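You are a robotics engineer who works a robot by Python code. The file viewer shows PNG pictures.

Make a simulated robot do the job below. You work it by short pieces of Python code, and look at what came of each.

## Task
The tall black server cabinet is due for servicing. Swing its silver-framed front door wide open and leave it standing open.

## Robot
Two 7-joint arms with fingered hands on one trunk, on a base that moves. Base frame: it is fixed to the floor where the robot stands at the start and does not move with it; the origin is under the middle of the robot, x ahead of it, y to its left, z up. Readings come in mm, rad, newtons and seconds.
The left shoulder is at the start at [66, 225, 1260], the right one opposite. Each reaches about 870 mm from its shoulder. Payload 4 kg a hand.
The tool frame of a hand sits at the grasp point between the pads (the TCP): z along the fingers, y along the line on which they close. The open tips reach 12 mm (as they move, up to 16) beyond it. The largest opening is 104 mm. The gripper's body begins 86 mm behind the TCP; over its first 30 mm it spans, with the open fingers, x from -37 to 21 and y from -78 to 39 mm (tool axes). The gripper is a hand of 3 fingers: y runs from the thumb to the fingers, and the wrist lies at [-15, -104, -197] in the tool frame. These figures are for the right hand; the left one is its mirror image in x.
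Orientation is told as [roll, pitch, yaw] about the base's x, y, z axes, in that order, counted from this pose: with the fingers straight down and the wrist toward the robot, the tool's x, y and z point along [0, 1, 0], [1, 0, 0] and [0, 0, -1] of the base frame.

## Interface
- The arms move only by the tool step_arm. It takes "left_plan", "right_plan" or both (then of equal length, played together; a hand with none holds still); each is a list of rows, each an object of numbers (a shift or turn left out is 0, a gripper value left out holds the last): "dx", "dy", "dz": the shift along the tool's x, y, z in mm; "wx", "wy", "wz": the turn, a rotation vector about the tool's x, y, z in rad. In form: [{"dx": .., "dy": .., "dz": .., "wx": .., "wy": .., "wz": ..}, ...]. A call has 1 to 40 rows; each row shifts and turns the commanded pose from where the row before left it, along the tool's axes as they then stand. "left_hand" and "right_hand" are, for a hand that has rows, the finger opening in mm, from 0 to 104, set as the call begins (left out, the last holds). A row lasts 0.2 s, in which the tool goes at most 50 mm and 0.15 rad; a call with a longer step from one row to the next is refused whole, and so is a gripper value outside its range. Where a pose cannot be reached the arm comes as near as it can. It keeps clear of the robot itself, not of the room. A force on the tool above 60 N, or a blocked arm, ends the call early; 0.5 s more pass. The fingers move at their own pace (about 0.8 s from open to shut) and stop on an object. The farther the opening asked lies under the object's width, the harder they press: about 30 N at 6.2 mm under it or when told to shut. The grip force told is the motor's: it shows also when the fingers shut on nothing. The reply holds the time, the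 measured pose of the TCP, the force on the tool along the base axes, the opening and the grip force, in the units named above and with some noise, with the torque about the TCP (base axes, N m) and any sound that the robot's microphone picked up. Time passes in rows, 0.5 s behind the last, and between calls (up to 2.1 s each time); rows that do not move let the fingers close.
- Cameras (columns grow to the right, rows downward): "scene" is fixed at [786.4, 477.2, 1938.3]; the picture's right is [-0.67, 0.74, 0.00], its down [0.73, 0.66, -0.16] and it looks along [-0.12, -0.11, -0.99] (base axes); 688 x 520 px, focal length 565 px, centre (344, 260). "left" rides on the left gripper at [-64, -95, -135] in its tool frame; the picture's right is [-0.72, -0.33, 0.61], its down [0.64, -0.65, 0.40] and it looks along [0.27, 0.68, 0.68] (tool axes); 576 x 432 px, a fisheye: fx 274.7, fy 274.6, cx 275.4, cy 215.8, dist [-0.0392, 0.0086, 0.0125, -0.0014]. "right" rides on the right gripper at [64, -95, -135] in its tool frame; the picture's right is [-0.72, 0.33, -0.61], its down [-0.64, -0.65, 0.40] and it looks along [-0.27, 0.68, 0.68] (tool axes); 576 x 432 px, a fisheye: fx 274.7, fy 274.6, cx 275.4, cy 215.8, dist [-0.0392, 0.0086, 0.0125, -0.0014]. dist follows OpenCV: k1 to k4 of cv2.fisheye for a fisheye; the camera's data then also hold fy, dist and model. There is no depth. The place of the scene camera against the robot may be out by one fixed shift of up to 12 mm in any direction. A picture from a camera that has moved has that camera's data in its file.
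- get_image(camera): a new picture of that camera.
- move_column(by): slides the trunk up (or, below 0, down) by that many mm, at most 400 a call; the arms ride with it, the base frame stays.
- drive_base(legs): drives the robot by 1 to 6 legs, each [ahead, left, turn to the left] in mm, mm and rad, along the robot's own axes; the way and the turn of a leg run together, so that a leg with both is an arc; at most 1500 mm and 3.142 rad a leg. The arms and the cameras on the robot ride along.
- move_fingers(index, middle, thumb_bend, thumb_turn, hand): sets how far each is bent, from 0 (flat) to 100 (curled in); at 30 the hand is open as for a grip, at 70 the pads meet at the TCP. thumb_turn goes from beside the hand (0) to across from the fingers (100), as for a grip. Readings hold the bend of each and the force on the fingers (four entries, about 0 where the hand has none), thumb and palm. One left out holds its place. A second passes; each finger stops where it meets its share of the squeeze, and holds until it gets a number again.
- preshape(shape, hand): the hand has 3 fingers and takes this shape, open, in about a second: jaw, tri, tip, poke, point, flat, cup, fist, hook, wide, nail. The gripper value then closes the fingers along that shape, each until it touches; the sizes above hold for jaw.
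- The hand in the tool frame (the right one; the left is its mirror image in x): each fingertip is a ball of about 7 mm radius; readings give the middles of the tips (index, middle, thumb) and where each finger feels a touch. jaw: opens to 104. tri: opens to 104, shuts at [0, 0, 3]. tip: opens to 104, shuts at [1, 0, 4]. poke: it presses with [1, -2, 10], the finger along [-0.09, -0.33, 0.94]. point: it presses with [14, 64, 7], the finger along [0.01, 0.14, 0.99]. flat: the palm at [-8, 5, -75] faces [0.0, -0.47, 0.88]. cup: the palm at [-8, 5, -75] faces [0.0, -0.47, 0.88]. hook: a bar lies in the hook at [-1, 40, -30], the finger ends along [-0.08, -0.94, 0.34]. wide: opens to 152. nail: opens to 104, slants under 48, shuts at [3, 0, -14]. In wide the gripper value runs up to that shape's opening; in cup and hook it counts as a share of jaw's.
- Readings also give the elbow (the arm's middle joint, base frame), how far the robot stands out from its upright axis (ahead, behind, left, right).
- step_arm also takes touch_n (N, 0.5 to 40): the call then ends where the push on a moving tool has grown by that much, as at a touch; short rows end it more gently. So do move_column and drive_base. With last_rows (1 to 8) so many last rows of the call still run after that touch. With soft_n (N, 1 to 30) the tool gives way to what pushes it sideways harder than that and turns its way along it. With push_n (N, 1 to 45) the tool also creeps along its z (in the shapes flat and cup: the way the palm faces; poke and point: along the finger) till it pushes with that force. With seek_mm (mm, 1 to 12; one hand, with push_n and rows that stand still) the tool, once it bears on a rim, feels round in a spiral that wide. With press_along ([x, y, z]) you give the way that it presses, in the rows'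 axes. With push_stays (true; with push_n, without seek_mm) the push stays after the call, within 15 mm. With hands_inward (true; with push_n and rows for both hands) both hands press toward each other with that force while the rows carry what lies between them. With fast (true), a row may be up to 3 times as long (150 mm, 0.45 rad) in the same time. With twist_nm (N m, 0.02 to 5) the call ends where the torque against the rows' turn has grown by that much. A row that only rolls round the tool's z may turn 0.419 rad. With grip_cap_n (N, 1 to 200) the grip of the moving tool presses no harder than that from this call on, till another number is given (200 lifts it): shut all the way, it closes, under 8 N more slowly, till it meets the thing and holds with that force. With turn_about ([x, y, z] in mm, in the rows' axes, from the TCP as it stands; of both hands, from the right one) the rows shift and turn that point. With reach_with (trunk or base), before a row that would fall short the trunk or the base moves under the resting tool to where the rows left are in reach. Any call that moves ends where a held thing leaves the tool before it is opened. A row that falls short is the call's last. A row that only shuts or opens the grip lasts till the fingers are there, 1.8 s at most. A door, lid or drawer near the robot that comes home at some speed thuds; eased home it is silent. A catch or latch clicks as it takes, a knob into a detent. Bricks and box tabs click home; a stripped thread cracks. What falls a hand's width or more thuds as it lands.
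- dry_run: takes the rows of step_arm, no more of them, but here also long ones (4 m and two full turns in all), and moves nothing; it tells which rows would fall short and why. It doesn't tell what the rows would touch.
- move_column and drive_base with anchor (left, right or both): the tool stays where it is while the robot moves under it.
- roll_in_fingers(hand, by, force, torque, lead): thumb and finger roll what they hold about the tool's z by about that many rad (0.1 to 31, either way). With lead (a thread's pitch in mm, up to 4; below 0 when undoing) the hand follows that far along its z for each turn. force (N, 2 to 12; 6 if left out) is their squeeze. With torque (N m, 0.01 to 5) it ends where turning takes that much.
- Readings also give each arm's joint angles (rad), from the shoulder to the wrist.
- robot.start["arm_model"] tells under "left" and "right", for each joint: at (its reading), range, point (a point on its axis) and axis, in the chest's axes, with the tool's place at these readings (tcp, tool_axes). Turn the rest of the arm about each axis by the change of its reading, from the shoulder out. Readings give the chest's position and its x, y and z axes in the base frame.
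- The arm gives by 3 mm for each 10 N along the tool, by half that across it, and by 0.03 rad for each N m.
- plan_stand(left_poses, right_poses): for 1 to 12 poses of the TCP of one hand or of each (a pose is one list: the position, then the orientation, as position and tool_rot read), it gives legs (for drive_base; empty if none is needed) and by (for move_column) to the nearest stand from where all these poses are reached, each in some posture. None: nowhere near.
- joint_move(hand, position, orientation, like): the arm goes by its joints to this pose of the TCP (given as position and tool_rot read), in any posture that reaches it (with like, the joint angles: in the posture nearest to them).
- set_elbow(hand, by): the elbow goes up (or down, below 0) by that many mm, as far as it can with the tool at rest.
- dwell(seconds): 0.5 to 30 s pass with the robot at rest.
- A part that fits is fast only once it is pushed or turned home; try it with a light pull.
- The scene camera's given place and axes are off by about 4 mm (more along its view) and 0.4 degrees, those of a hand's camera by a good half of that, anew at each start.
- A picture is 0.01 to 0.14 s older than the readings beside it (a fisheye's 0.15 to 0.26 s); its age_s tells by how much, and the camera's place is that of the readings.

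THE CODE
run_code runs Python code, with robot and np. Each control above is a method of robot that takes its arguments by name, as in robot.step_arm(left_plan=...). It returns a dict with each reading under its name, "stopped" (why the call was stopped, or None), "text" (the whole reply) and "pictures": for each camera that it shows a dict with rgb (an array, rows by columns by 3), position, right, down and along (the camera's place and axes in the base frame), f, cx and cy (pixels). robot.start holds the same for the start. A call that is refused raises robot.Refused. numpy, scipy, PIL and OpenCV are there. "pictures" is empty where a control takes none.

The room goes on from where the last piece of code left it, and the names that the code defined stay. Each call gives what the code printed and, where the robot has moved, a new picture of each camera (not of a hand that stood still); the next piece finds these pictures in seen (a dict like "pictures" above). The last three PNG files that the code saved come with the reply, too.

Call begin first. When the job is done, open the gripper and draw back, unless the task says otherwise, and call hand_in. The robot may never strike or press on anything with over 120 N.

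Request:
begin()

```text
The code runs in /workdir/runs/start0.
clock: 0.0
left_position: [376.7, 470.5, 1173.0]
left_tool_rot: [-0.001, 0.003, 0.0]
left_force: [0.5, -0.5, 0.4]
left_moment: [0.03, -0.02, 0.01]
left_gripper_width: 103.7
left_grasp_force: 0.0
left_shape: jaw
left_bend: [30.0, 30.0, 30.0, 97.0]
left_finger forces: [0.0, 0.0, 0.0, 0.0, 0.0, 0.0]
left_fingertips: [[-6.2, 57.9, 3.0], [11.4, 59.1, 3.7], [0.0, -58.7, 1.9]]
left_joint angles: [-0.202, 1.138, 0.897, 2.185, 1.381, -1.73, 0.223]
left_elbow: [44.1, 525.4, 1149.5]
right_position: [615.2, 73.4, 1219.7]
right_tool_rot: [0.0, 0.0, 0.0]
right_force: [-0.8, -0.9, 1.0]
right_moment: [-0.01, -0.01, 0.03]
right_gripper_width: 103.6
right_grasp_force: 0.1
right_shape: jaw
right_bend: [30.0, 30.0, 30.0, 97.0]
right_finger forces: [0.0, 0.0, 0.0, 0.0, 0.0, 0.0]
right_fingertips: [[5.6, 58.0, 3.4], [-10.9, 59.2, 4.3], [0.0, -58.3, 2.2]]
right_joint angles: [1.705, 0.51, -1.108, 1.456, -2.026, 1.593, -1.888]
right_elbow: [401.2, -240.0, 1347.6]
trunk travel left (down, up): [-675.0, 265.0]
robot x, y, heading: [1.8, 0.1, -0.0]
stands out: [691.0, 333.0, 593.0, 312.0]
chest position: [2.5, 2.3, 1258.8]
chest axes: [[1.0, 0.0, -0.0021], [0.0, 1.0, -0.0021], [0.0021, 0.0021, 1.0]]
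at 0 s; pictures: scene, right, left
```

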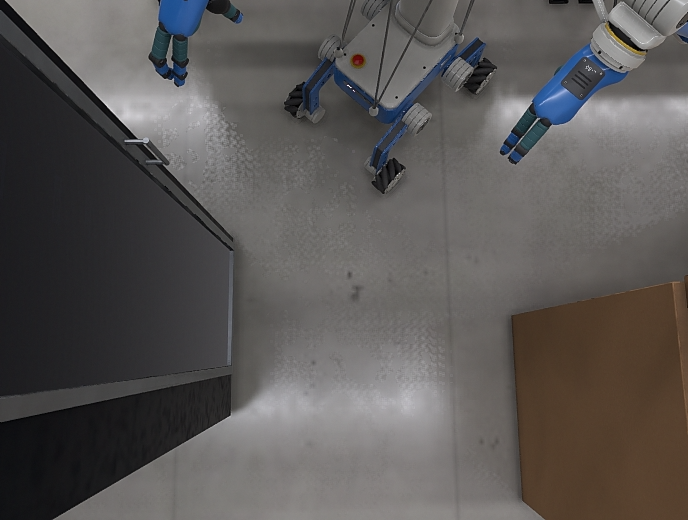

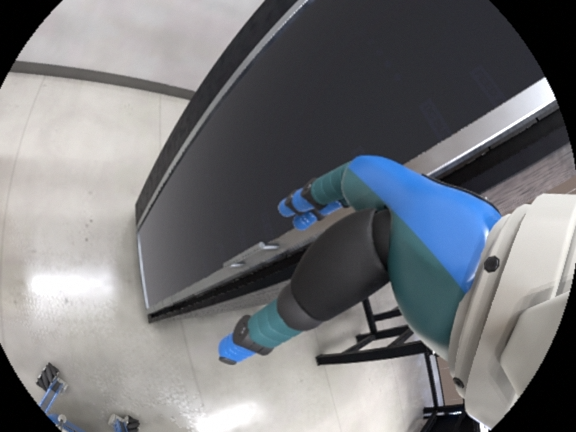

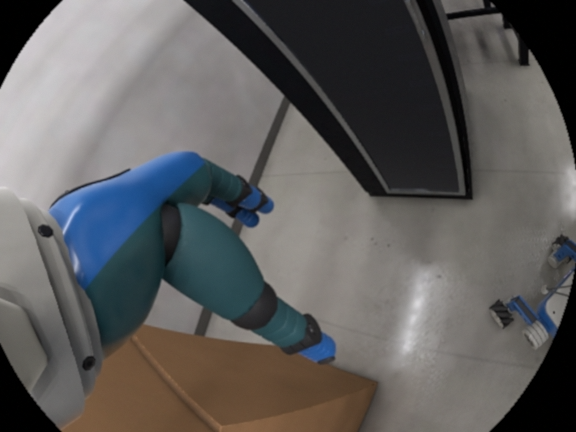

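```python
import numpy as np, cv2
from PIL import Image
S=robot.start
print([k for k in S])
for c,p in S['pictures'].items():
    print(c,{k:(v if k!='rgb' else v.shape) for k,v in p.items()})
print(S['arm_model'])
P0=S['pictures']
def up(p,name,box=None,s=2,gam=1.0):
    im=p['rgb']
    if box: im=im[box[1]:box[3],box[0]:box[2]]
    im=(255*(im/255.0)**gam).astype(np.uint8)
    Image.fromarray(im).resize((int(im.shape[1]*s),int(im.shape[0]*s)),Image.BICUBIC).save(name)
up(P0['scene'],'a.png',(0,0,344,440),3,0.6)
up(P0['right'],'b.png',None,2,0.6)
up(P0['left'],'c.png',None,2,0.6)
```

```text
['stopped', 'text', 'clock', 'left_position', 'left_tool_rot', 'left_force', 'left_moment', 'left_gripper_width', 'left_grasp_force', 'left_shape', 'left_bend', 'left_finger forces', 'left_fingertips', 'left_joint angles', 'left_elbow', 'right_position', 'right_tool_rot', 'right_force', 'right_moment', 'right_gripper_width', 'right_grasp_force', 'right_shape', 'right_bend', 'right_finger forces', 'right_fingertips', 'right_joint angles', 'right_elbow', 'trunk travel left (down, up)', 'robot x, y, heading', 'stands out', 'chest position', 'chest axes', 'pictures', 'arm_model']
scene {'position': array([ 786.4,  477.2, 1938.3]), 'right': array([-0.6719,  0.7407,  0.    ]), 'down': array([ 0.7307,  0.6629, -0.1633]), 'along': array([-0.1209, -0.1097, -0.9866]), 'f': 565.3, 'cx': 344.0, 'cy': 260.0, 'age_s': 0.077, 'rgb': (520, 688, 3)}
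right {'position': array([ 522.2,  138.1, 1353.8]), 'right': array([ 0.3287, -0.718 ,  0.6137]), 'down': array([-0.6518, -0.6426, -0.4027]), 'along': array([ 0.6835, -0.2676, -0.6792]), 'f': 274.7, 'cx': 275.4, 'cy': 215.8, 'fy': 274.6, 'dist': array([-0.0392,  0.0086,  0.0125, -0.0014]), 'model': 'fisheye', 'age_s': 0.173, 'rgb': (432, 576, 3)}
left {'position': array([ 282.8,  406.5, 1310.4]), 'right': array([-0.327 , -0.7193, -0.6129]), 'down': array([-0.6529,  0.6409, -0.4036]), 'along': array([ 0.6831,  0.2682, -0.6793]), 'f': 274.7, 'cx': 275.4, 'cy': 215.8, 'fy': 274.6, 'dist': array([-0.0392,  0.0086,  0.0125, -0.0014]), 'model': 'fisheye', 'age_s': 0.201, 'rgb': (432, 576, 3)}
{'left': {'at': [-0.20316, 1.13761, 0.89745, 2.1848, 1.38056, -1.73014, 0.22288], 'range': [[-1.15192, 2.96706], [-0.40143, 2.56563], [-2.56563, 2.56563], [0.03491, 2.51327], [-2.86234, 2.86234], [-2.00713, 2.00713], [-3.00197, 3.00197]], 'point': [[67.3, 152.3, 1.3], [63.1, 222.2, 1.9], [50.2, 309.0, -37.0], [42.0, 522.6, -110.3], [120.0, 528.6, -37.8], [266.1, 480.6, 116.2], [299.3, 480.7, 72.4]], 'axis': [[0.0006, -0.9547, -0.2975], [0.9799, 0.06, -0.1905], [0.1341, -0.9044, 0.4051], [0.6737, -0.2165, -0.7066], [-0.6713, 0.2206, -0.7076], [-0.1761, -0.9748, -0.1368], [-0.6043, -0.0027, 0.7967]], 'slides': [False, False, False, False, False, False, False], 'tcp': [371.1, 466.2, -80.8], 'tool_axes': [[0.0, 1.0, 0.0033], [1.0, 0.0, 0.0031], [0.0031, 0.0033, -1.0]]}, 'right': {'at': [1.70501, 0.50981, -1.10863, 1.45648, -2.0272, 1.59349, -1.88827], 'range': [[-1.15192, 2.96706], [-0.40143, 2.56563], [-2.56563, 2.56563], [0.03491, 2.51327], [-2.86234, 2.86234], [-2.00713, 2.00713], [-3.00197, 3.00197]], 'point': [[67.3, -157.7, 0.7], [87.8, -220.8, 23.0], [180.8, -236.2, 41.1], [401.5, -243.0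, 88.9], [454.0, -153.9, 115.4], [505.0, 52.7, 161.0], [538.2, 52.8, 117.2]], 'axis': [[-0.0006, -0.956, 0.2935], [0.1358, -0.2909, -0.9471], [0.9689, -0.1607, 0.1883], [-0.2138, -0.1602, 0.9636], [0.2344, 0.9492, 0.2098], [-0.7571, 0.3137, -0.5731], [0.6044, 0.003, -0.7967]], 'slides': [False, False, False, False, False, False, False], 'tcp': [610.1, 68.5, -35.8], 'tool_axes': [[-0.0005, 1.0, 0.0033], [1.0, 0.0005, 0.0032], [0.0032, 0.0034, -1.0]]}}
at 0 s; pictures: a.png, b.png, c.png
```

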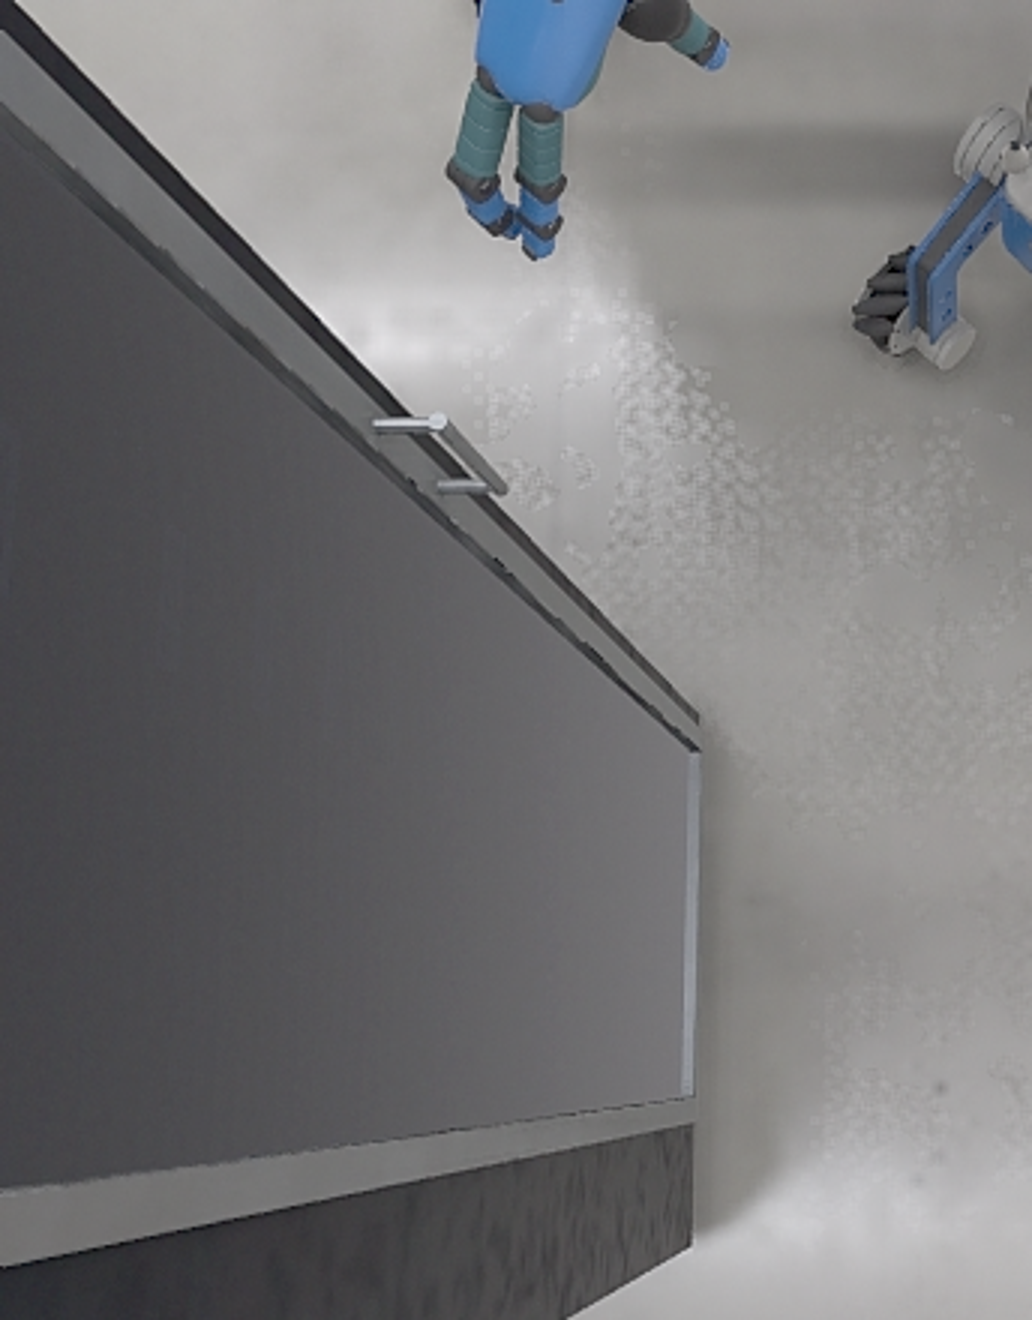

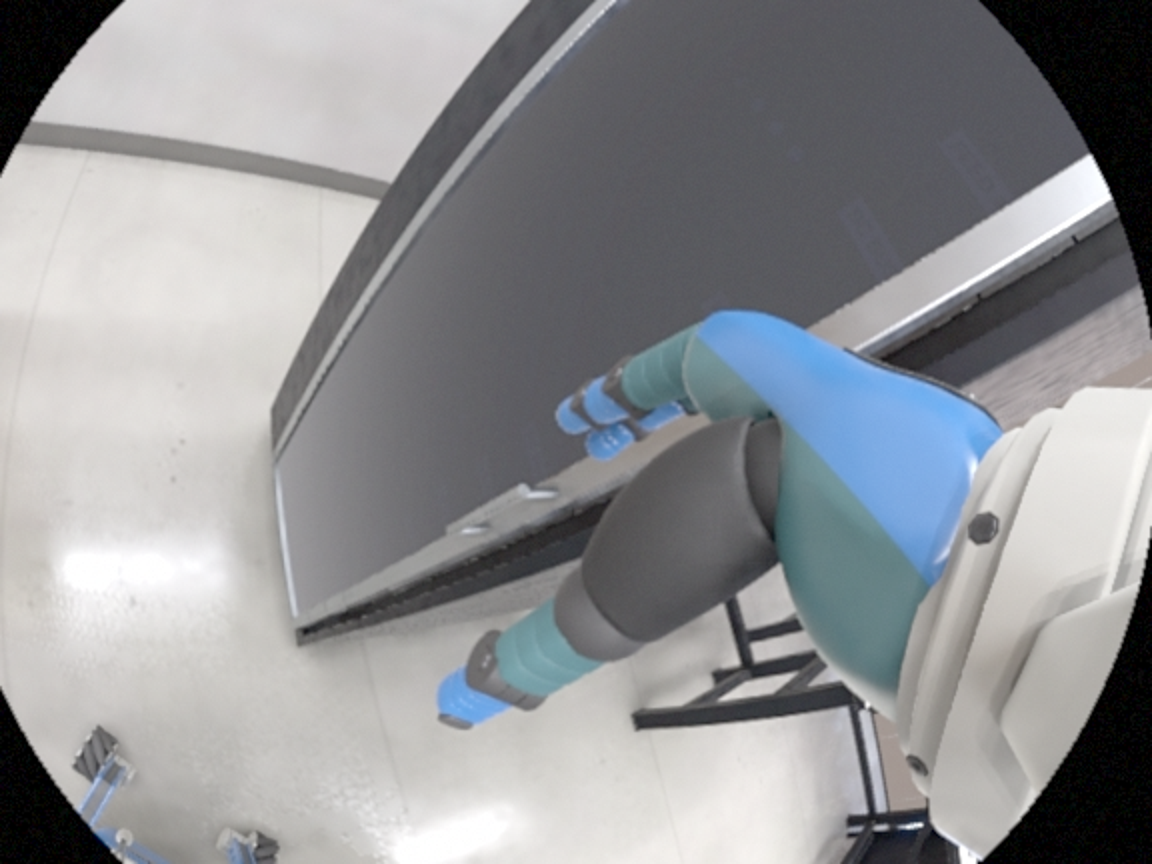

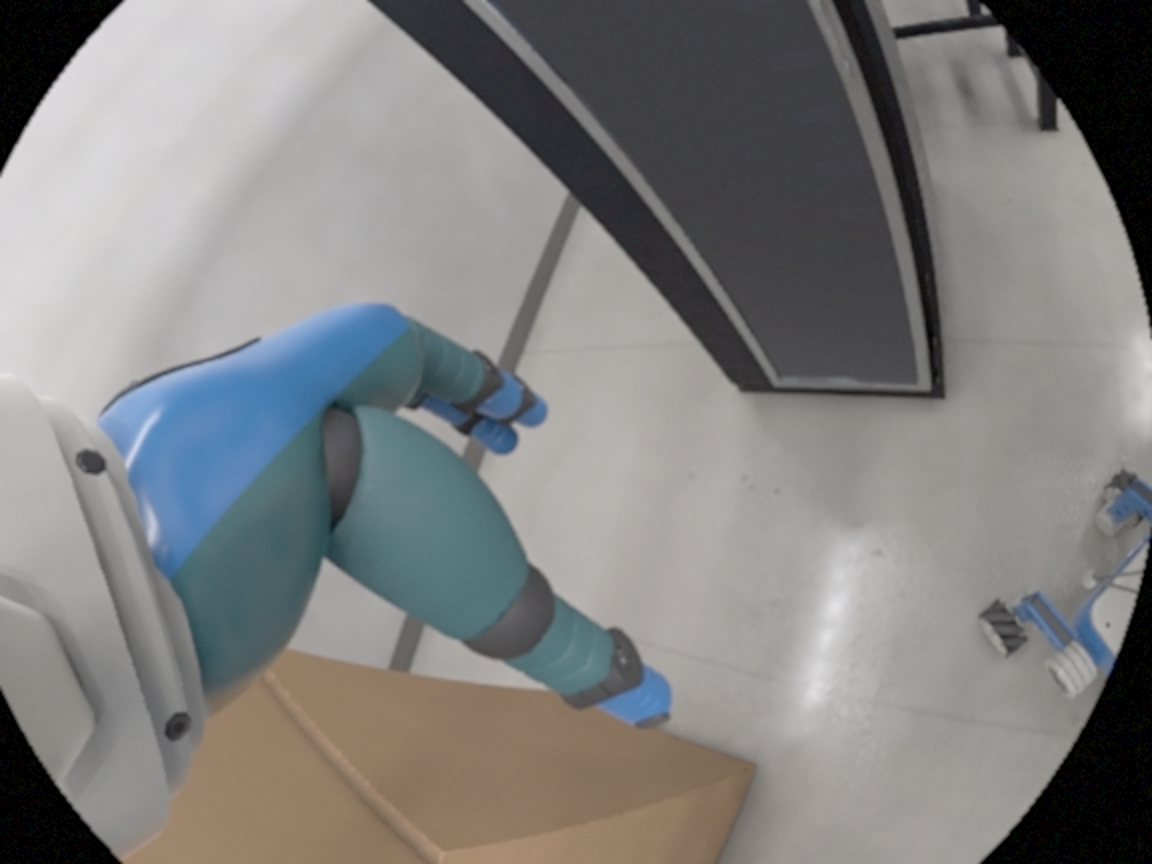

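```python
def ray(p,u,v):
    if p.get('model')=='fisheye':
        K=np.array([[p['f'],0,p['cx']],[0,p['fy'],p['cy']],[0,0,1.]])
        xd=(u-p['cx'])/p['f']; yd=(v-p['cy'])/p['fy']; r=np.hypot(xd,yd); k=p['dist']; th=r
        for _ in range(30):
            th=th-(th*(1+k[0]*th**2+k[1]*th**4+k[2]*th**6+k[3]*th**8)-r)/(1+3*k[0]*th**2+5*k[1]*th**4+7*k[2]*th**6+9*k[3]*th**8)
        d=np.array([np.sin(th)*xd/max(r,1e-9),np.sin(th)*yd/max(r,1e-9),np.cos(th)])
    else:
        d=np.array([(u-p['cx'])/p['f'],(v-p['cy'])/p['f'],1.])
    w=d[0]*p['right']+d[1]*p['down']+d[2]*p['along']
    return np.array(p['position'],float),w/np.linalg.norm(w)
def proj(p,X):
    d=np.array(X,float)-p['position']; x,y,z=d@p['right'],d@p['down'],d@p['along']
    if p.get('model')=='fisheye':
        r=np.hypot(x,y); th=np.arctan2(r,z); k=p['dist']
        t=th*(1+k[0]*th**2+k[1]*th**4+k[2]*th**6+k[3]*th**8)
        return np.array([p['cx']+p['f']*t*x/r,p['cy']+p['fy']*t*y/r])
    return np.array([p['cx']+p['f']*x/z,p['cy']+p['f']*y/z])
def atz(p,u,v,z=0):
    o,d=ray(p,u,v); return o+d*(z-o[2])/d[2]
def tri(*obs):
    A=np.zeros((3,3));b=np.zeros(3);rs=[ray(*o) for o in obs]
    for o,d in rs:
        M=np.eye(3)-np.outer(d,d);A+=M;b+=M@o
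    X=np.linalg.solve(A,b)
    return X,[np.linalg.norm(np.cross(X-o,d)) for o,d in rs]
np.set_printoptions(precision=1,suppress=True)
sc,rc,lc=P0['scene'],P0['right'],P0['left']
print('handle top',tri((sc,437/3,421/3),(rc,523/2,488/2)))
print('handle bot',tri((sc,503/3,491/3),(rc,448/2,530/2)))
print('post top base',tri((sc,374/3,426/3),(rc,556/2,493/2)))
print('post bot base',tri((sc,439/3,487/3),(rc,487/2,529/2)))
print('cab near corner',atz(sc,699/3,716/3),atz(rc,299/2,645/2),atz(lc,944/2,398/2))
print('cab far corner',atz(sc,692/3,1245/3),atz(rc,271/2,410/2),atz(lc,741/2,391/2))
print('door inner far',tri((sc,694/3,1097/3),(rc,276/2,462/2),(lc,777/2,380/2)))
print('door inner near',tri((sc,699/3,752/3),(rc,298/2,617/2),(lc,918/2,386/2)))
print('box',atz(sc,512,316),atz(sc,522,500),atz(lc,754/2,765/2))
print('table leg',atz(rc,636/2,728/2),atz(lc,1048/2,130/2))
print('wall',atz(lc,580/2,205/2),atz(lc,410/2,672/2),atz(rc,30/2,145/2),atz(rc,380/2,200/2))
up(P0['scene'],'a.png',(100,110,200,190),10,0.7)
up(P0['right'],'b.png',(200,215,320,305),9,0.8)
up(P0['scene'],'c.png',(170,200,290,440),5,0.6)
```

```text
handle top (array([ 749.4,   20.5, 1072.8]), [np.float64(6.111167069372137), np.float64(6.111167069372042)])
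handle bot (array([748.6,  22. , 964.5]), [np.float64(5.322105850391518), np.float64(5.322105850391545)])
post top base (array([ 774.3,   -9. , 1061.8]), [np.float64(5.68694960863458), np.float64(5.6869496086344045)])
post bot base (array([773.1,  -7.9, 965.2]), [np.float64(5.024815456944053), np.float64(5.024815456944107)])
cab near corner [753.7 -76.7   0. ] [767.5 -62.1   0. ] [766.2 -56.8   0. ]
cab far corner [1188.9  333.5    0. ] [1228.5  361.3    0. ] [1208.3  342.     0. ]
door inner far (array([1052.6,  248.7,  150.8]), [np.float64(6.847070505024679), np.float64(6.739098450725548), np.float64(12.556083505901222)])
door inner near (array([791.2,  -4. , 123.4]), [np.float64(11.454564035222417), np.float64(8.32071175720792), np.float64(14.180191602755848)])
box [306.7 817.6   0. ] [ 745.6 1220.6    0. ] [325.6 842.6   0. ]
table leg [ 1087.7 -1166.4     0. ] [ 1105.2 -1140.      0. ]
wall [2612.   270.5    0. ] [1141.3 1870.8    0. ] [1258.  1713.4    0. ] [2210.6  685.5    0. ]
at 0 s; pictures: a.png, b.png, c.png
```

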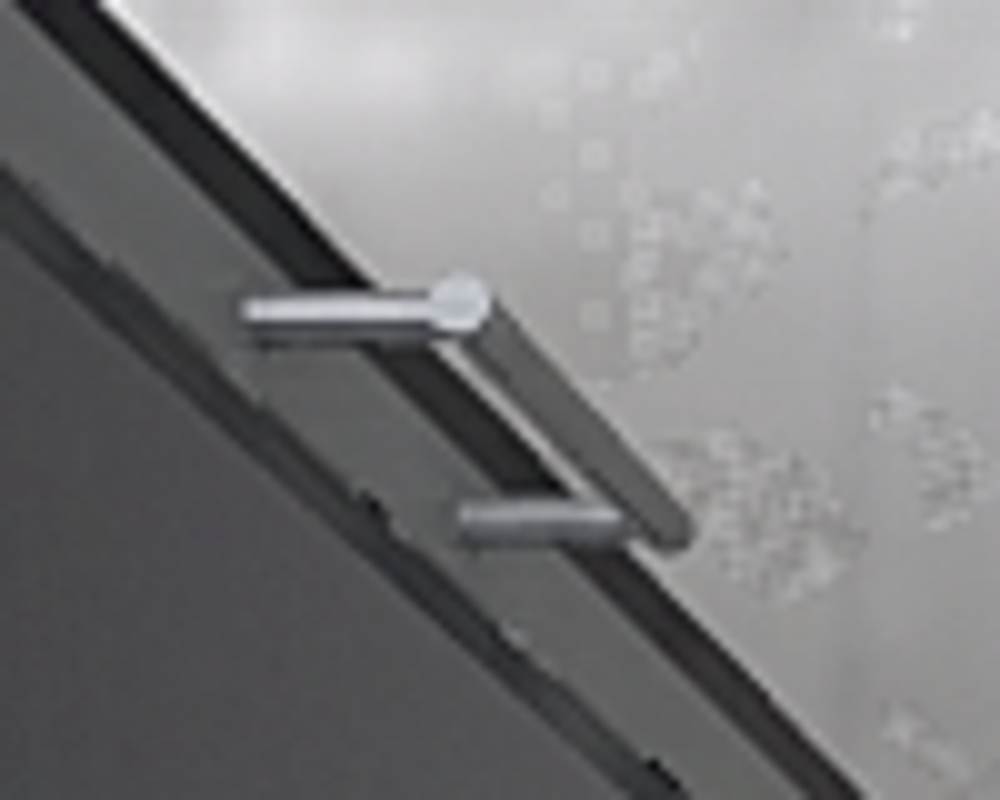

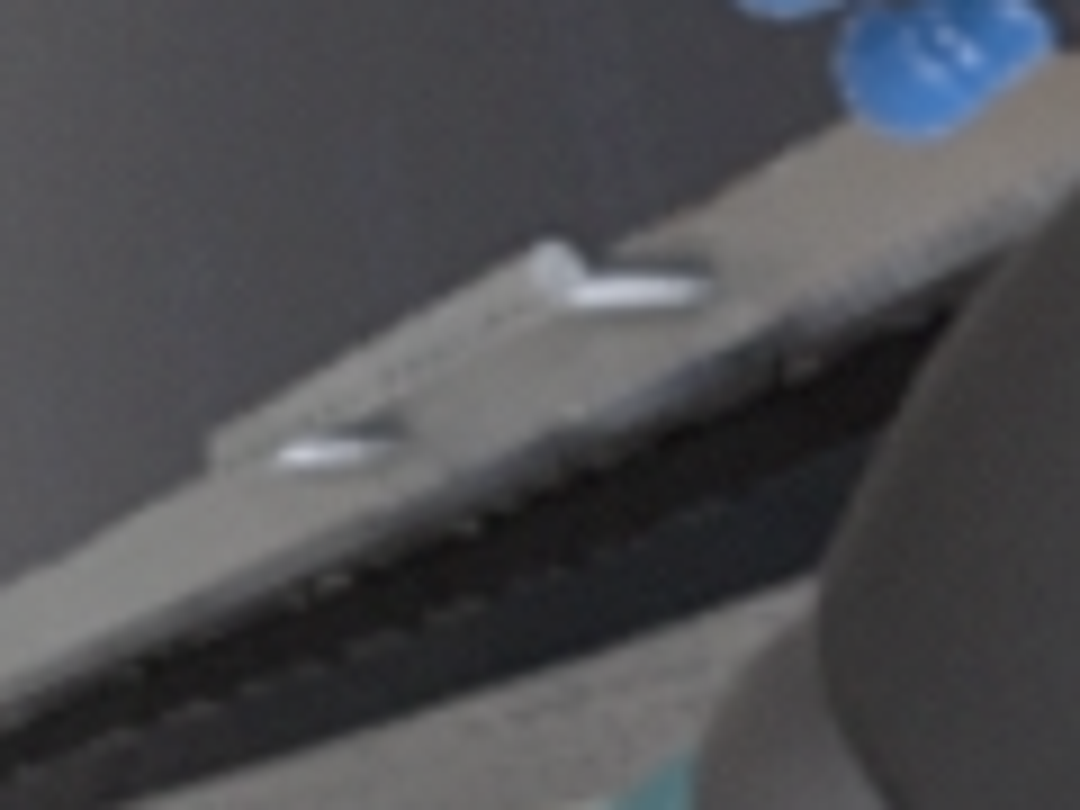

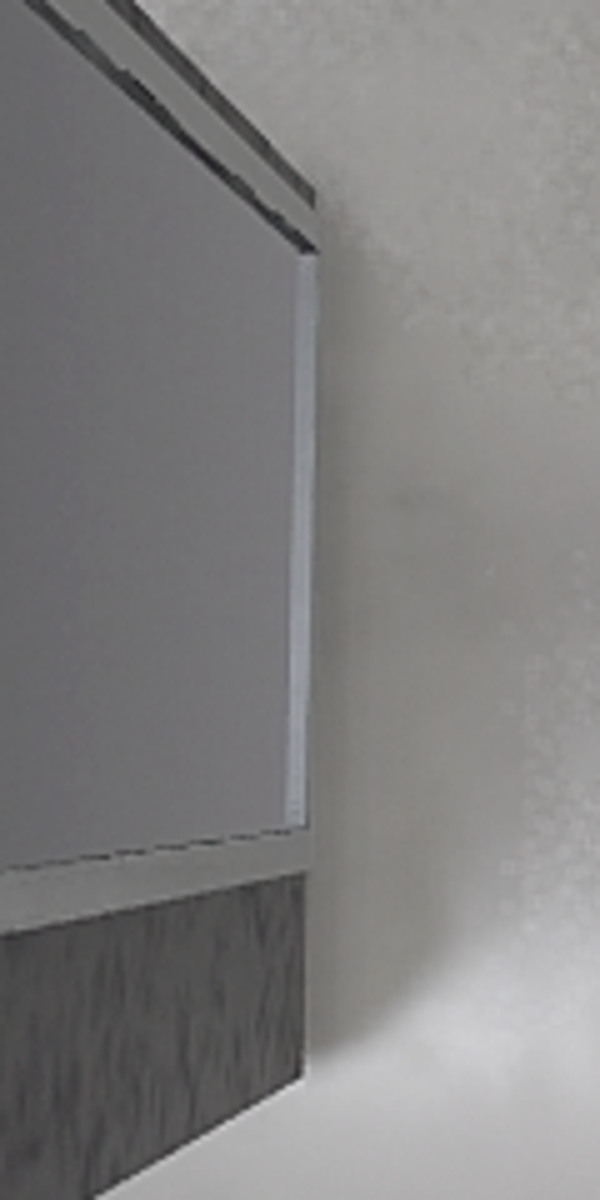

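```python
from scipy.spatial.transform import Rotation as Rot
R0=np.array([[0,1,0],[1,0,0],[0,0,-1.]]).T
def rpy2R(r): return Rot.from_euler('xyz',r).as_matrix()@R0
def R2rpy(R): return Rot.from_matrix(R@R0.T).as_euler('xyz')
T=np.array([0.7407,0.6719,0]);N=np.array([-0.6719,0.7407,0]);Z=np.array([0,0,1.])
def room(X): X=np.array(X,float); return np.array([X@T,X@N,X[2]])
def base(t,n,z): return t*T+n*N+z*Z
def Rh(hand,deg,tilt=0):
    h=np.radians(deg);a=np.radians(tilt)
    z=np.array([np.cos(h)*np.cos(a),np.sin(h)*np.cos(a),-np.sin(a)])
    y=np.array([-np.sin(h),np.cos(h),0])*(1 if hand=='left' else -1)
    return np.array([np.cross(y,z),y,z]).T
last=S
def pose(hand,r=None):
    r=r or last
    return np.array(r[hand+'_position'],float),rpy2R(r[hand+'_tool_rot'])
def rows_between(p0,Ra,p1,Rb,mm=30,rad=0.1,n=None):
    rv=Rot.from_matrix(Ra.T@Rb).as_rotvec()
    n=n or int(max(1,np.ceil(np.linalg.norm(p1-p0)/mm),np.ceil(np.linalg.norm(rv)/rad)))
    rows=[];R=Ra.copy();dR=Rot.from_rotvec(rv/n).as_matrix()
    for i in range(n):
        d=R.T@(p1-p0)/n
        rows.append(dict(dx=float(d[0]),dy=float(d[1]),dz=float(d[2]),wx=float(rv[0]/n),wy=float(rv[1]/n),wz=float(rv[2]/n)))
        R=R@dR
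    return rows
def rows_to(hand,p,R=None,**k):
    p0,Ra=pose(hand)
    return rows_between(p0,Ra,np.array(p,float),Ra if R is None else R,**k)
def show(r,hands=('left','right')):
    global last
    last=r
    print('t',r['clock'],'stopped',r['stopped'],'base',r.get('robot x, y, heading'))
    for h in hands:
        if h+'_position' not in r: continue
        p,R=pose(h,r)
        print(h,'pos',p,'room',room(p),'head %.1f tilt %.1f'%(np.degrees(np.arctan2(R[1,2],R[0,2])),np.degrees(-np.arcsin(R[2,2]))),'F',r[h+'_force'],'M',r[h+'_moment'],'w',r[h+'_gripper_width'],'g',r[h+'_grasp_force'],'elbow room',room(r[h+'_elbow']),'q',r[h+'_joint angles'])
    for l in r['text'].split('\n'):
        if 'sound' in l or 'short' in l or 'note' in l: print(l)
print('box top', [ (z,room(atz(sc,673,283,z))) for z in (800,900,950,1000)])
print(robot.dry_run(right_plan=rows_to('right',[430,-230,1000],Rh('right',45)))['text'])
print(robot.dry_run(left_plan=rows_to('left',base(569,-488+130,1020),Rh('left',-47.8)))['text'])
```

```text
box top [(800, array([762. , 492.1, 800. ])), (900, array([774.4, 433.5, 900. ])), (950, array([780.6, 404.2, 950. ])), (1000, array([ 786.8,  374.9, 1000. ]))]
right hand would fall short: row 10, 11, 12, 13, 14, 15 (row 10: joint 5 at its end (1 is at the shoulder); short by 8.0 mm and 0.035 rad; another posture of the arm reaches the last pose; with reach_with the robot looks for a place from which the rows are in reach)
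right fingertips at the last pose, as now bent (base frame): [[472.0, -270.0, 1007.0], [474.0, -270.0, 990.0], [389.0, -189.0, 1001.0]]
every row is in reach
left fingertips at the last pose, as now bent (base frame): [[706.0, 154.0, 1029.0], [707.0, 154.0, 1012.0], [618.0, 76.0, 1023.0]]
at 0 s; pictures: scene
```

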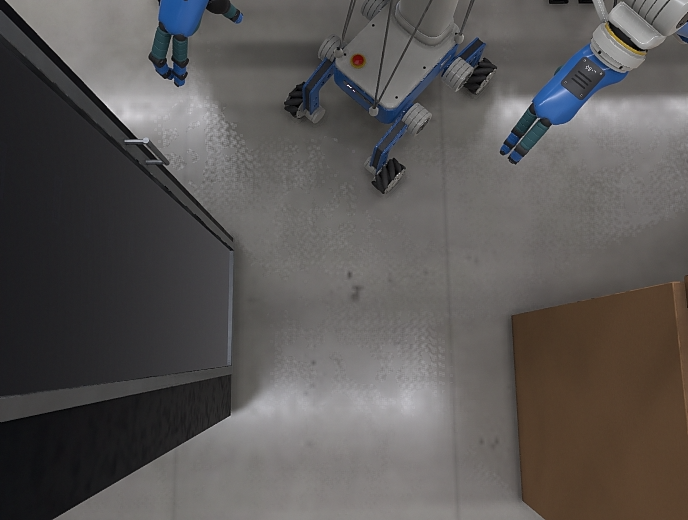

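```python
rows=rows_to('right',[440,-230,1120])
d=robot.dry_run(right_plan=rows)['text'];print(d)
if 'every row' in d:
    show(robot.step_arm(right_plan=rows))
```

```text
every row is in reach
right fingertips at the last pose, as now bent (base frame): [[497.0, -225.0, 1118.0], [498.0, -242.0, 1117.0], [380.0, -231.0, 1119.0]]
t 3.7 stopped None base [1.8, 0.0, -0.0]
left pos [ 375.7  470.5 1175.9] room [ 594.4   96.1 1175.9] head -161.6 tilt 89.8 F [0.5, -1.1, 0.7] M [0.02, -0.01, -0.03] w 103.7 g 0.1 elbow room [ 388.3  360.2 1144.9] q [-0.194, 1.152, 0.901, 2.171, 1.393, -1.738, 0.225]
right pos [ 438.3 -230.4 1119.8] room [ 169.8 -465.2 1119.8] head -90.0 tilt 89.9 F [0.5, -0.5, 0.6] M [0.0, -0.05, 0.06] w 103.6 g 0.0 elbow room [-222.7 -512.5 1290.2] q [0.778, 1.567, -0.52, 2.51, -1.946, 1.386, -1.939]
at 4 s; pictures: scene, right
```

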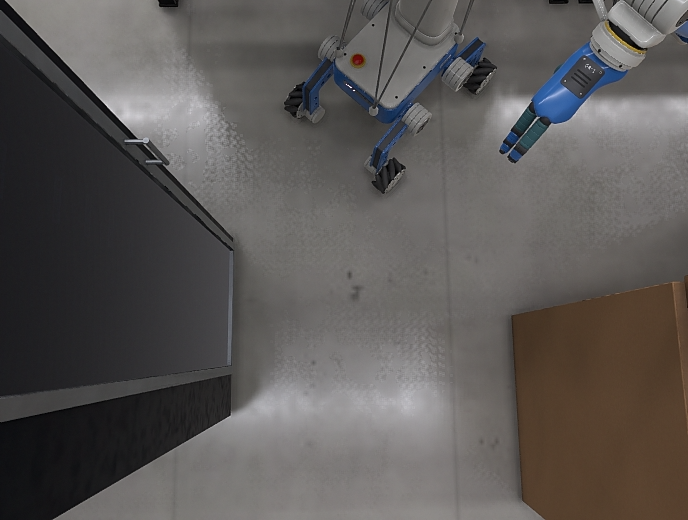

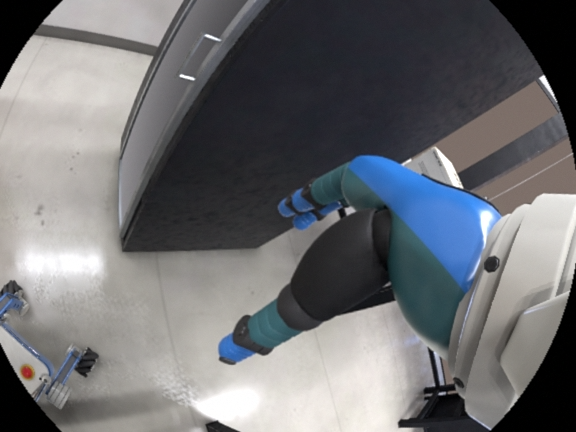

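```python
P1=dict(seen)
for nm,X in [('leg sc',atz(sc,168,6)),('leg sc2',atz(sc,555,3)),('leg sc3',atz(sc,588,3)),('leg r',atz(P1['right'],210,424)),('cab back',atz(P1['right'],257,248)),('cab front',atz(P1['right'],123,251)),('leg r2',atz(P1['right'],400,425))]:
    print(nm,X,room(X))
up(P1['right'],'a.png',(140,0,260,120),8,0.8)
up(P1['right'],'b.png',None,2,0.7)
up(P1['scene'],'c.png',(100,0,688,120),2,0.7)
```

```text
leg sc [ 276.9 -877.3    0. ] [-384.3 -835.9    0. ]
leg sc2 [-709.   191.2    0. ] [-396.7  618.     0. ]
leg sc3 [-792.3  283.1    0. ] [-396.7  742.1    0. ]
leg r [ 270.3 -841.3    0. ] [-365.1 -804.8    0. ]
cab back [1295.7 -651.6    0. ] [  521.9 -1353.2     0. ]
cab front [767.  -65.7   0. ] [ 524. -564.    0.]
leg r2 [  658.7 -2672.8     0. ] [-1308.  -2422.3     0. ]
at 4 s; pictures: a.png, b.png, c.png
```

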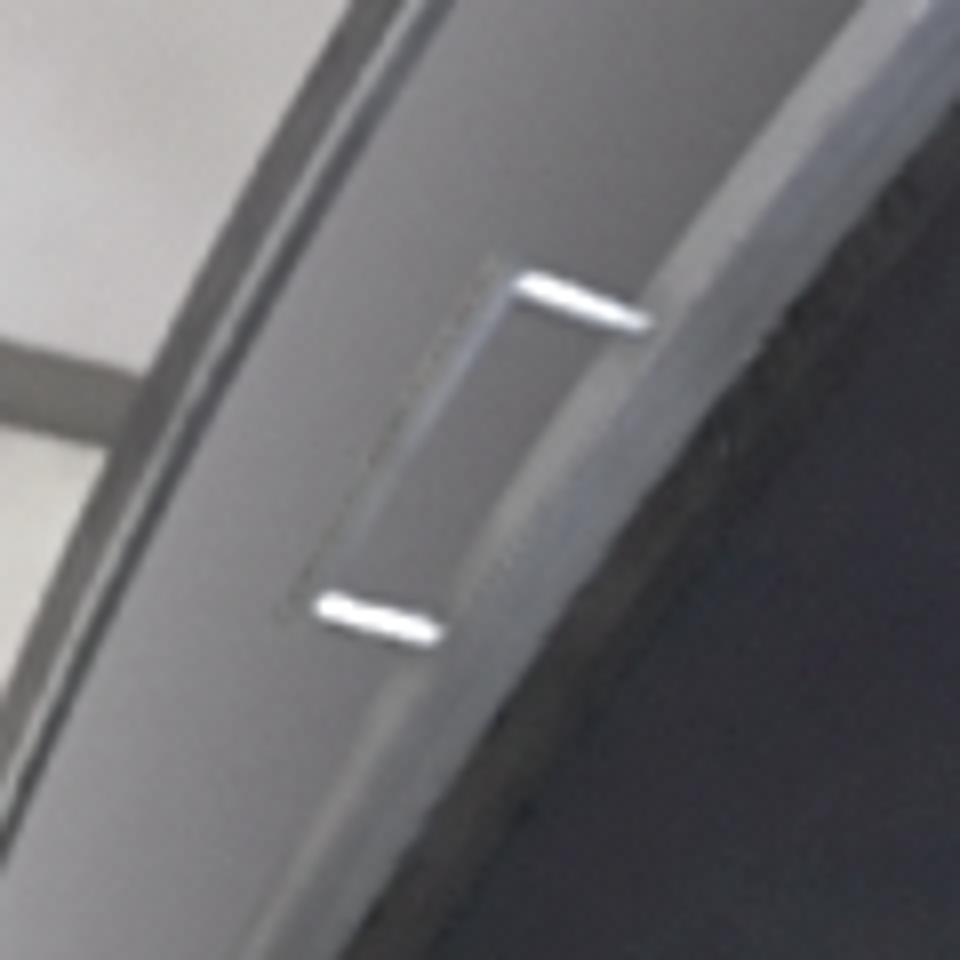

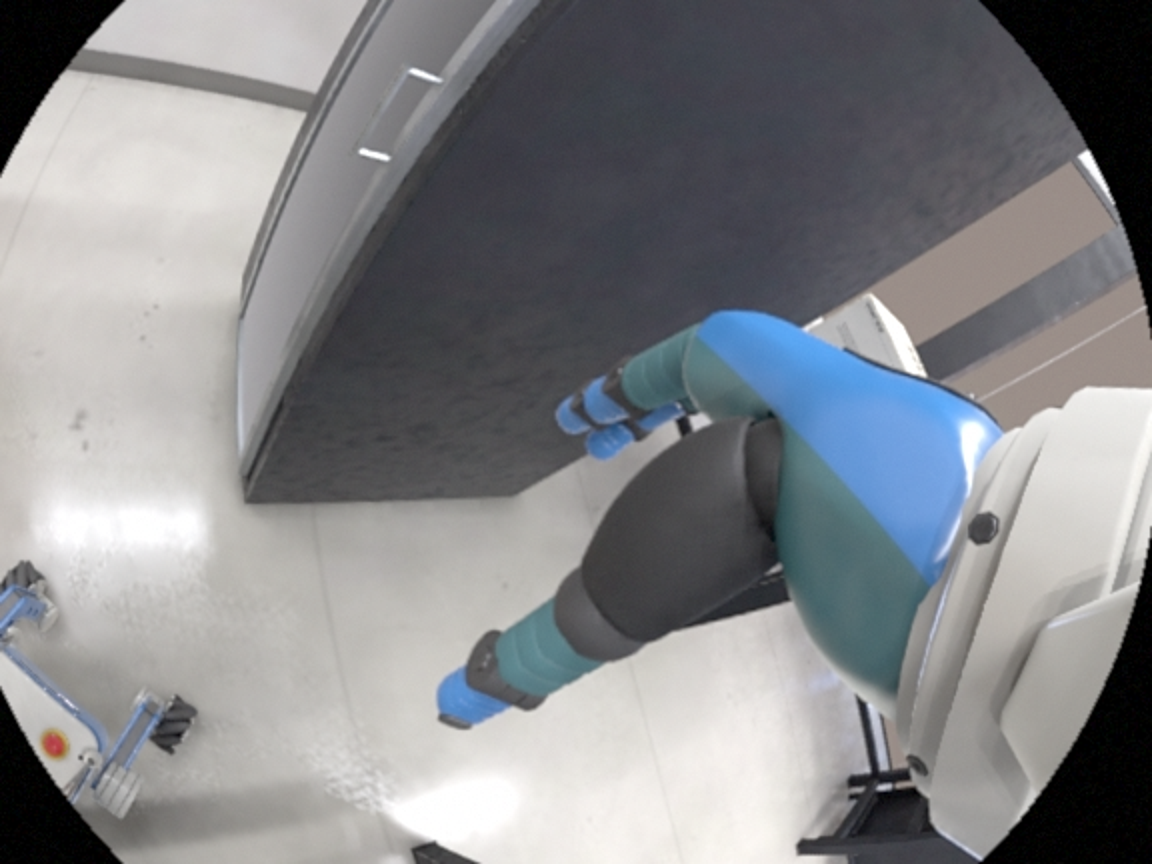

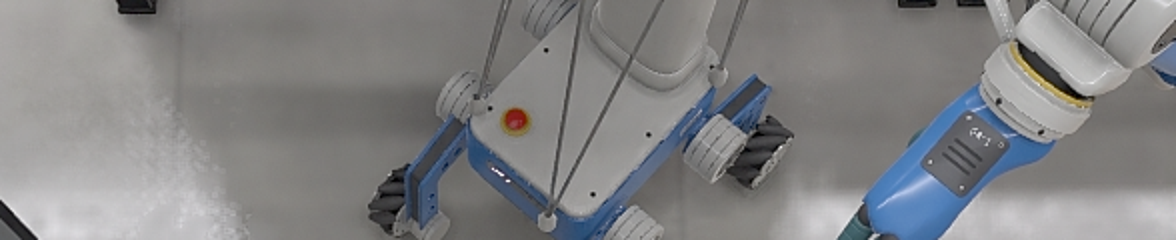

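```python
r1=P1['right']
for nm,a,b in [('top post base',(sc,124.2,141.7),(r1,140+652/8,322/8)),('bot post base',(sc,145.8,162.5),(r1,140+442/8,633/8)),('top',(sc,146,140.3),(r1,140+503/8,265/8))]:
    X,e=tri(a,b);print(nm,room(X),e)
rows=rows_to('left',base(569,-488+130,1018),Rh('left',-47.8),mm=25,rad=0.08)
print(len(rows))
show(robot.step_arm(left_plan=rows,left_hand=70))
```

```text
top post base [ 561.5 -532.4 1056. ] [np.float64(2.589222553222337), np.float64(2.5892225532224984)]
bot post base [ 562.2 -532.2  957.1] [np.float64(1.6239956631426824), np.float64(1.6239956631426093)]
top [ 559.7 -495.6 1057.5] [np.float64(3.1913856596414343), np.float64(3.191385659641337)]
22
t 9.2 stopped None base [1.8, 0.1, -0.0]
left pos [ 662.   116.1 1018. ] room [ 568.4 -358.8 1018. ] head -47.7 tilt 0.1 F [0.1, 0.7, -0.1] M [0.06, -0.04, -0.01] w 71.5 g 0.0 elbow room [248.9  74.2 943.9] q [0.108, 0.003, -0.059, 1.747, 0.34, -0.29, 1.248]
right pos [ 440.2 -232.9 1118.1] room [ 169.6 -468.3 1118.1] head 0.0 tilt 90.0 F [1.0, -0.5, 0.3] M [0.01, 0.0, 0.0] w 103.6 g 0.0 elbow room [-221.2 -511.5 1288.7] q [0.747, 1.548, -0.504, 2.513, -1.97, 1.395, -1.937]
at 9 s; pictures: scene, left
```

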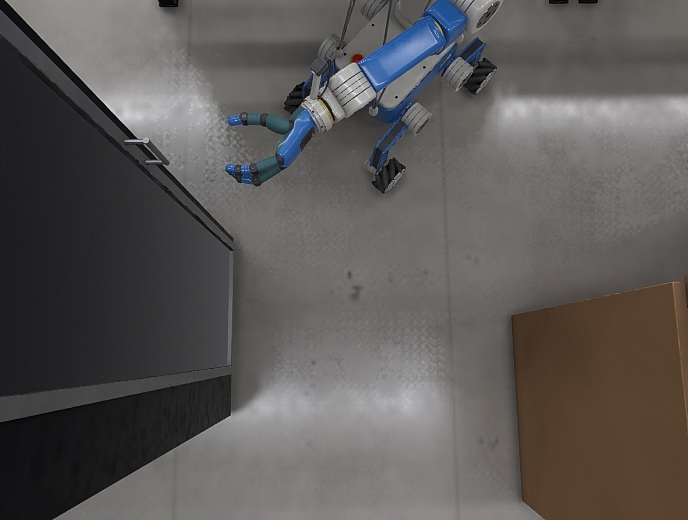

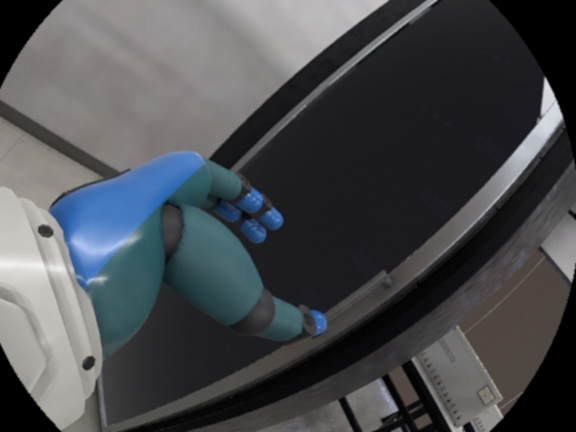

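```python
P2=dict(seen)
from PIL import ImageDraw
def upm(p,name,box,s,gam,pts):
    up(p,name,box,s,gam); im=Image.open(name); d=ImageDraw.Draw(im)
    for X in pts:
        u,v=proj(p,X); u=(u-box[0])*s; v=(v-box[1])*s
        d.line([u-6,v,u+6,v],fill='red');d.line([u,v-6,u,v+6],fill='red')
    im.save(name)
def tips(hand,r=None):
    r=r or last; p,R=pose(hand,r); return [p+R@np.array(t) for t in r[hand+'_fingertips']]
print([room(x) for x in tips('left')])
upm(P2['scene'],'a.png',(110,100,290,200),6,0.8,tips('left'))
upm(P2['left'],'b.png',(240,190,420,350),6,0.6,tips('left')+[base(562,-494,1062),base(562,-494,955),base(562,-532,1056)])
show(robot.step_arm(left_plan=rows_to('left',base(564,-494+60,1010),mm=15),touch_n=6),['left'])
P3={'left':robot.get_image(camera='left')['pictures']['left']}
upm(P3['left'],'c.png',(220,170,440,370),5,0.6,tips('left')+[base(562,-494,1062),base(562,-494,955),base(562,-532,1056)])
```

```text
[array([ 610.9, -362.3, 1024. ]), array([ 611.3, -363.1, 1007.1]), array([ 525.8, -362.1, 1017.9])]
t 12.6 stopped None base [1.8, 0.1, -0.0]
left pos [ 709.5   57.5 1010.7] room [ 564.2 -434.1 1010.7] head -47.7 tilt 0.1 F [-0.7, 0.0, 1.0] M [0.0, -0.01, -0.03] w 71.5 g 0.0 elbow room [266.   22.7 958.8] q [0.272, -0.063, -0.103, 1.52, -0.042, -0.208, 1.583]
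at 13 s; pictures: scene, left, a.png, b.png, c.png
```

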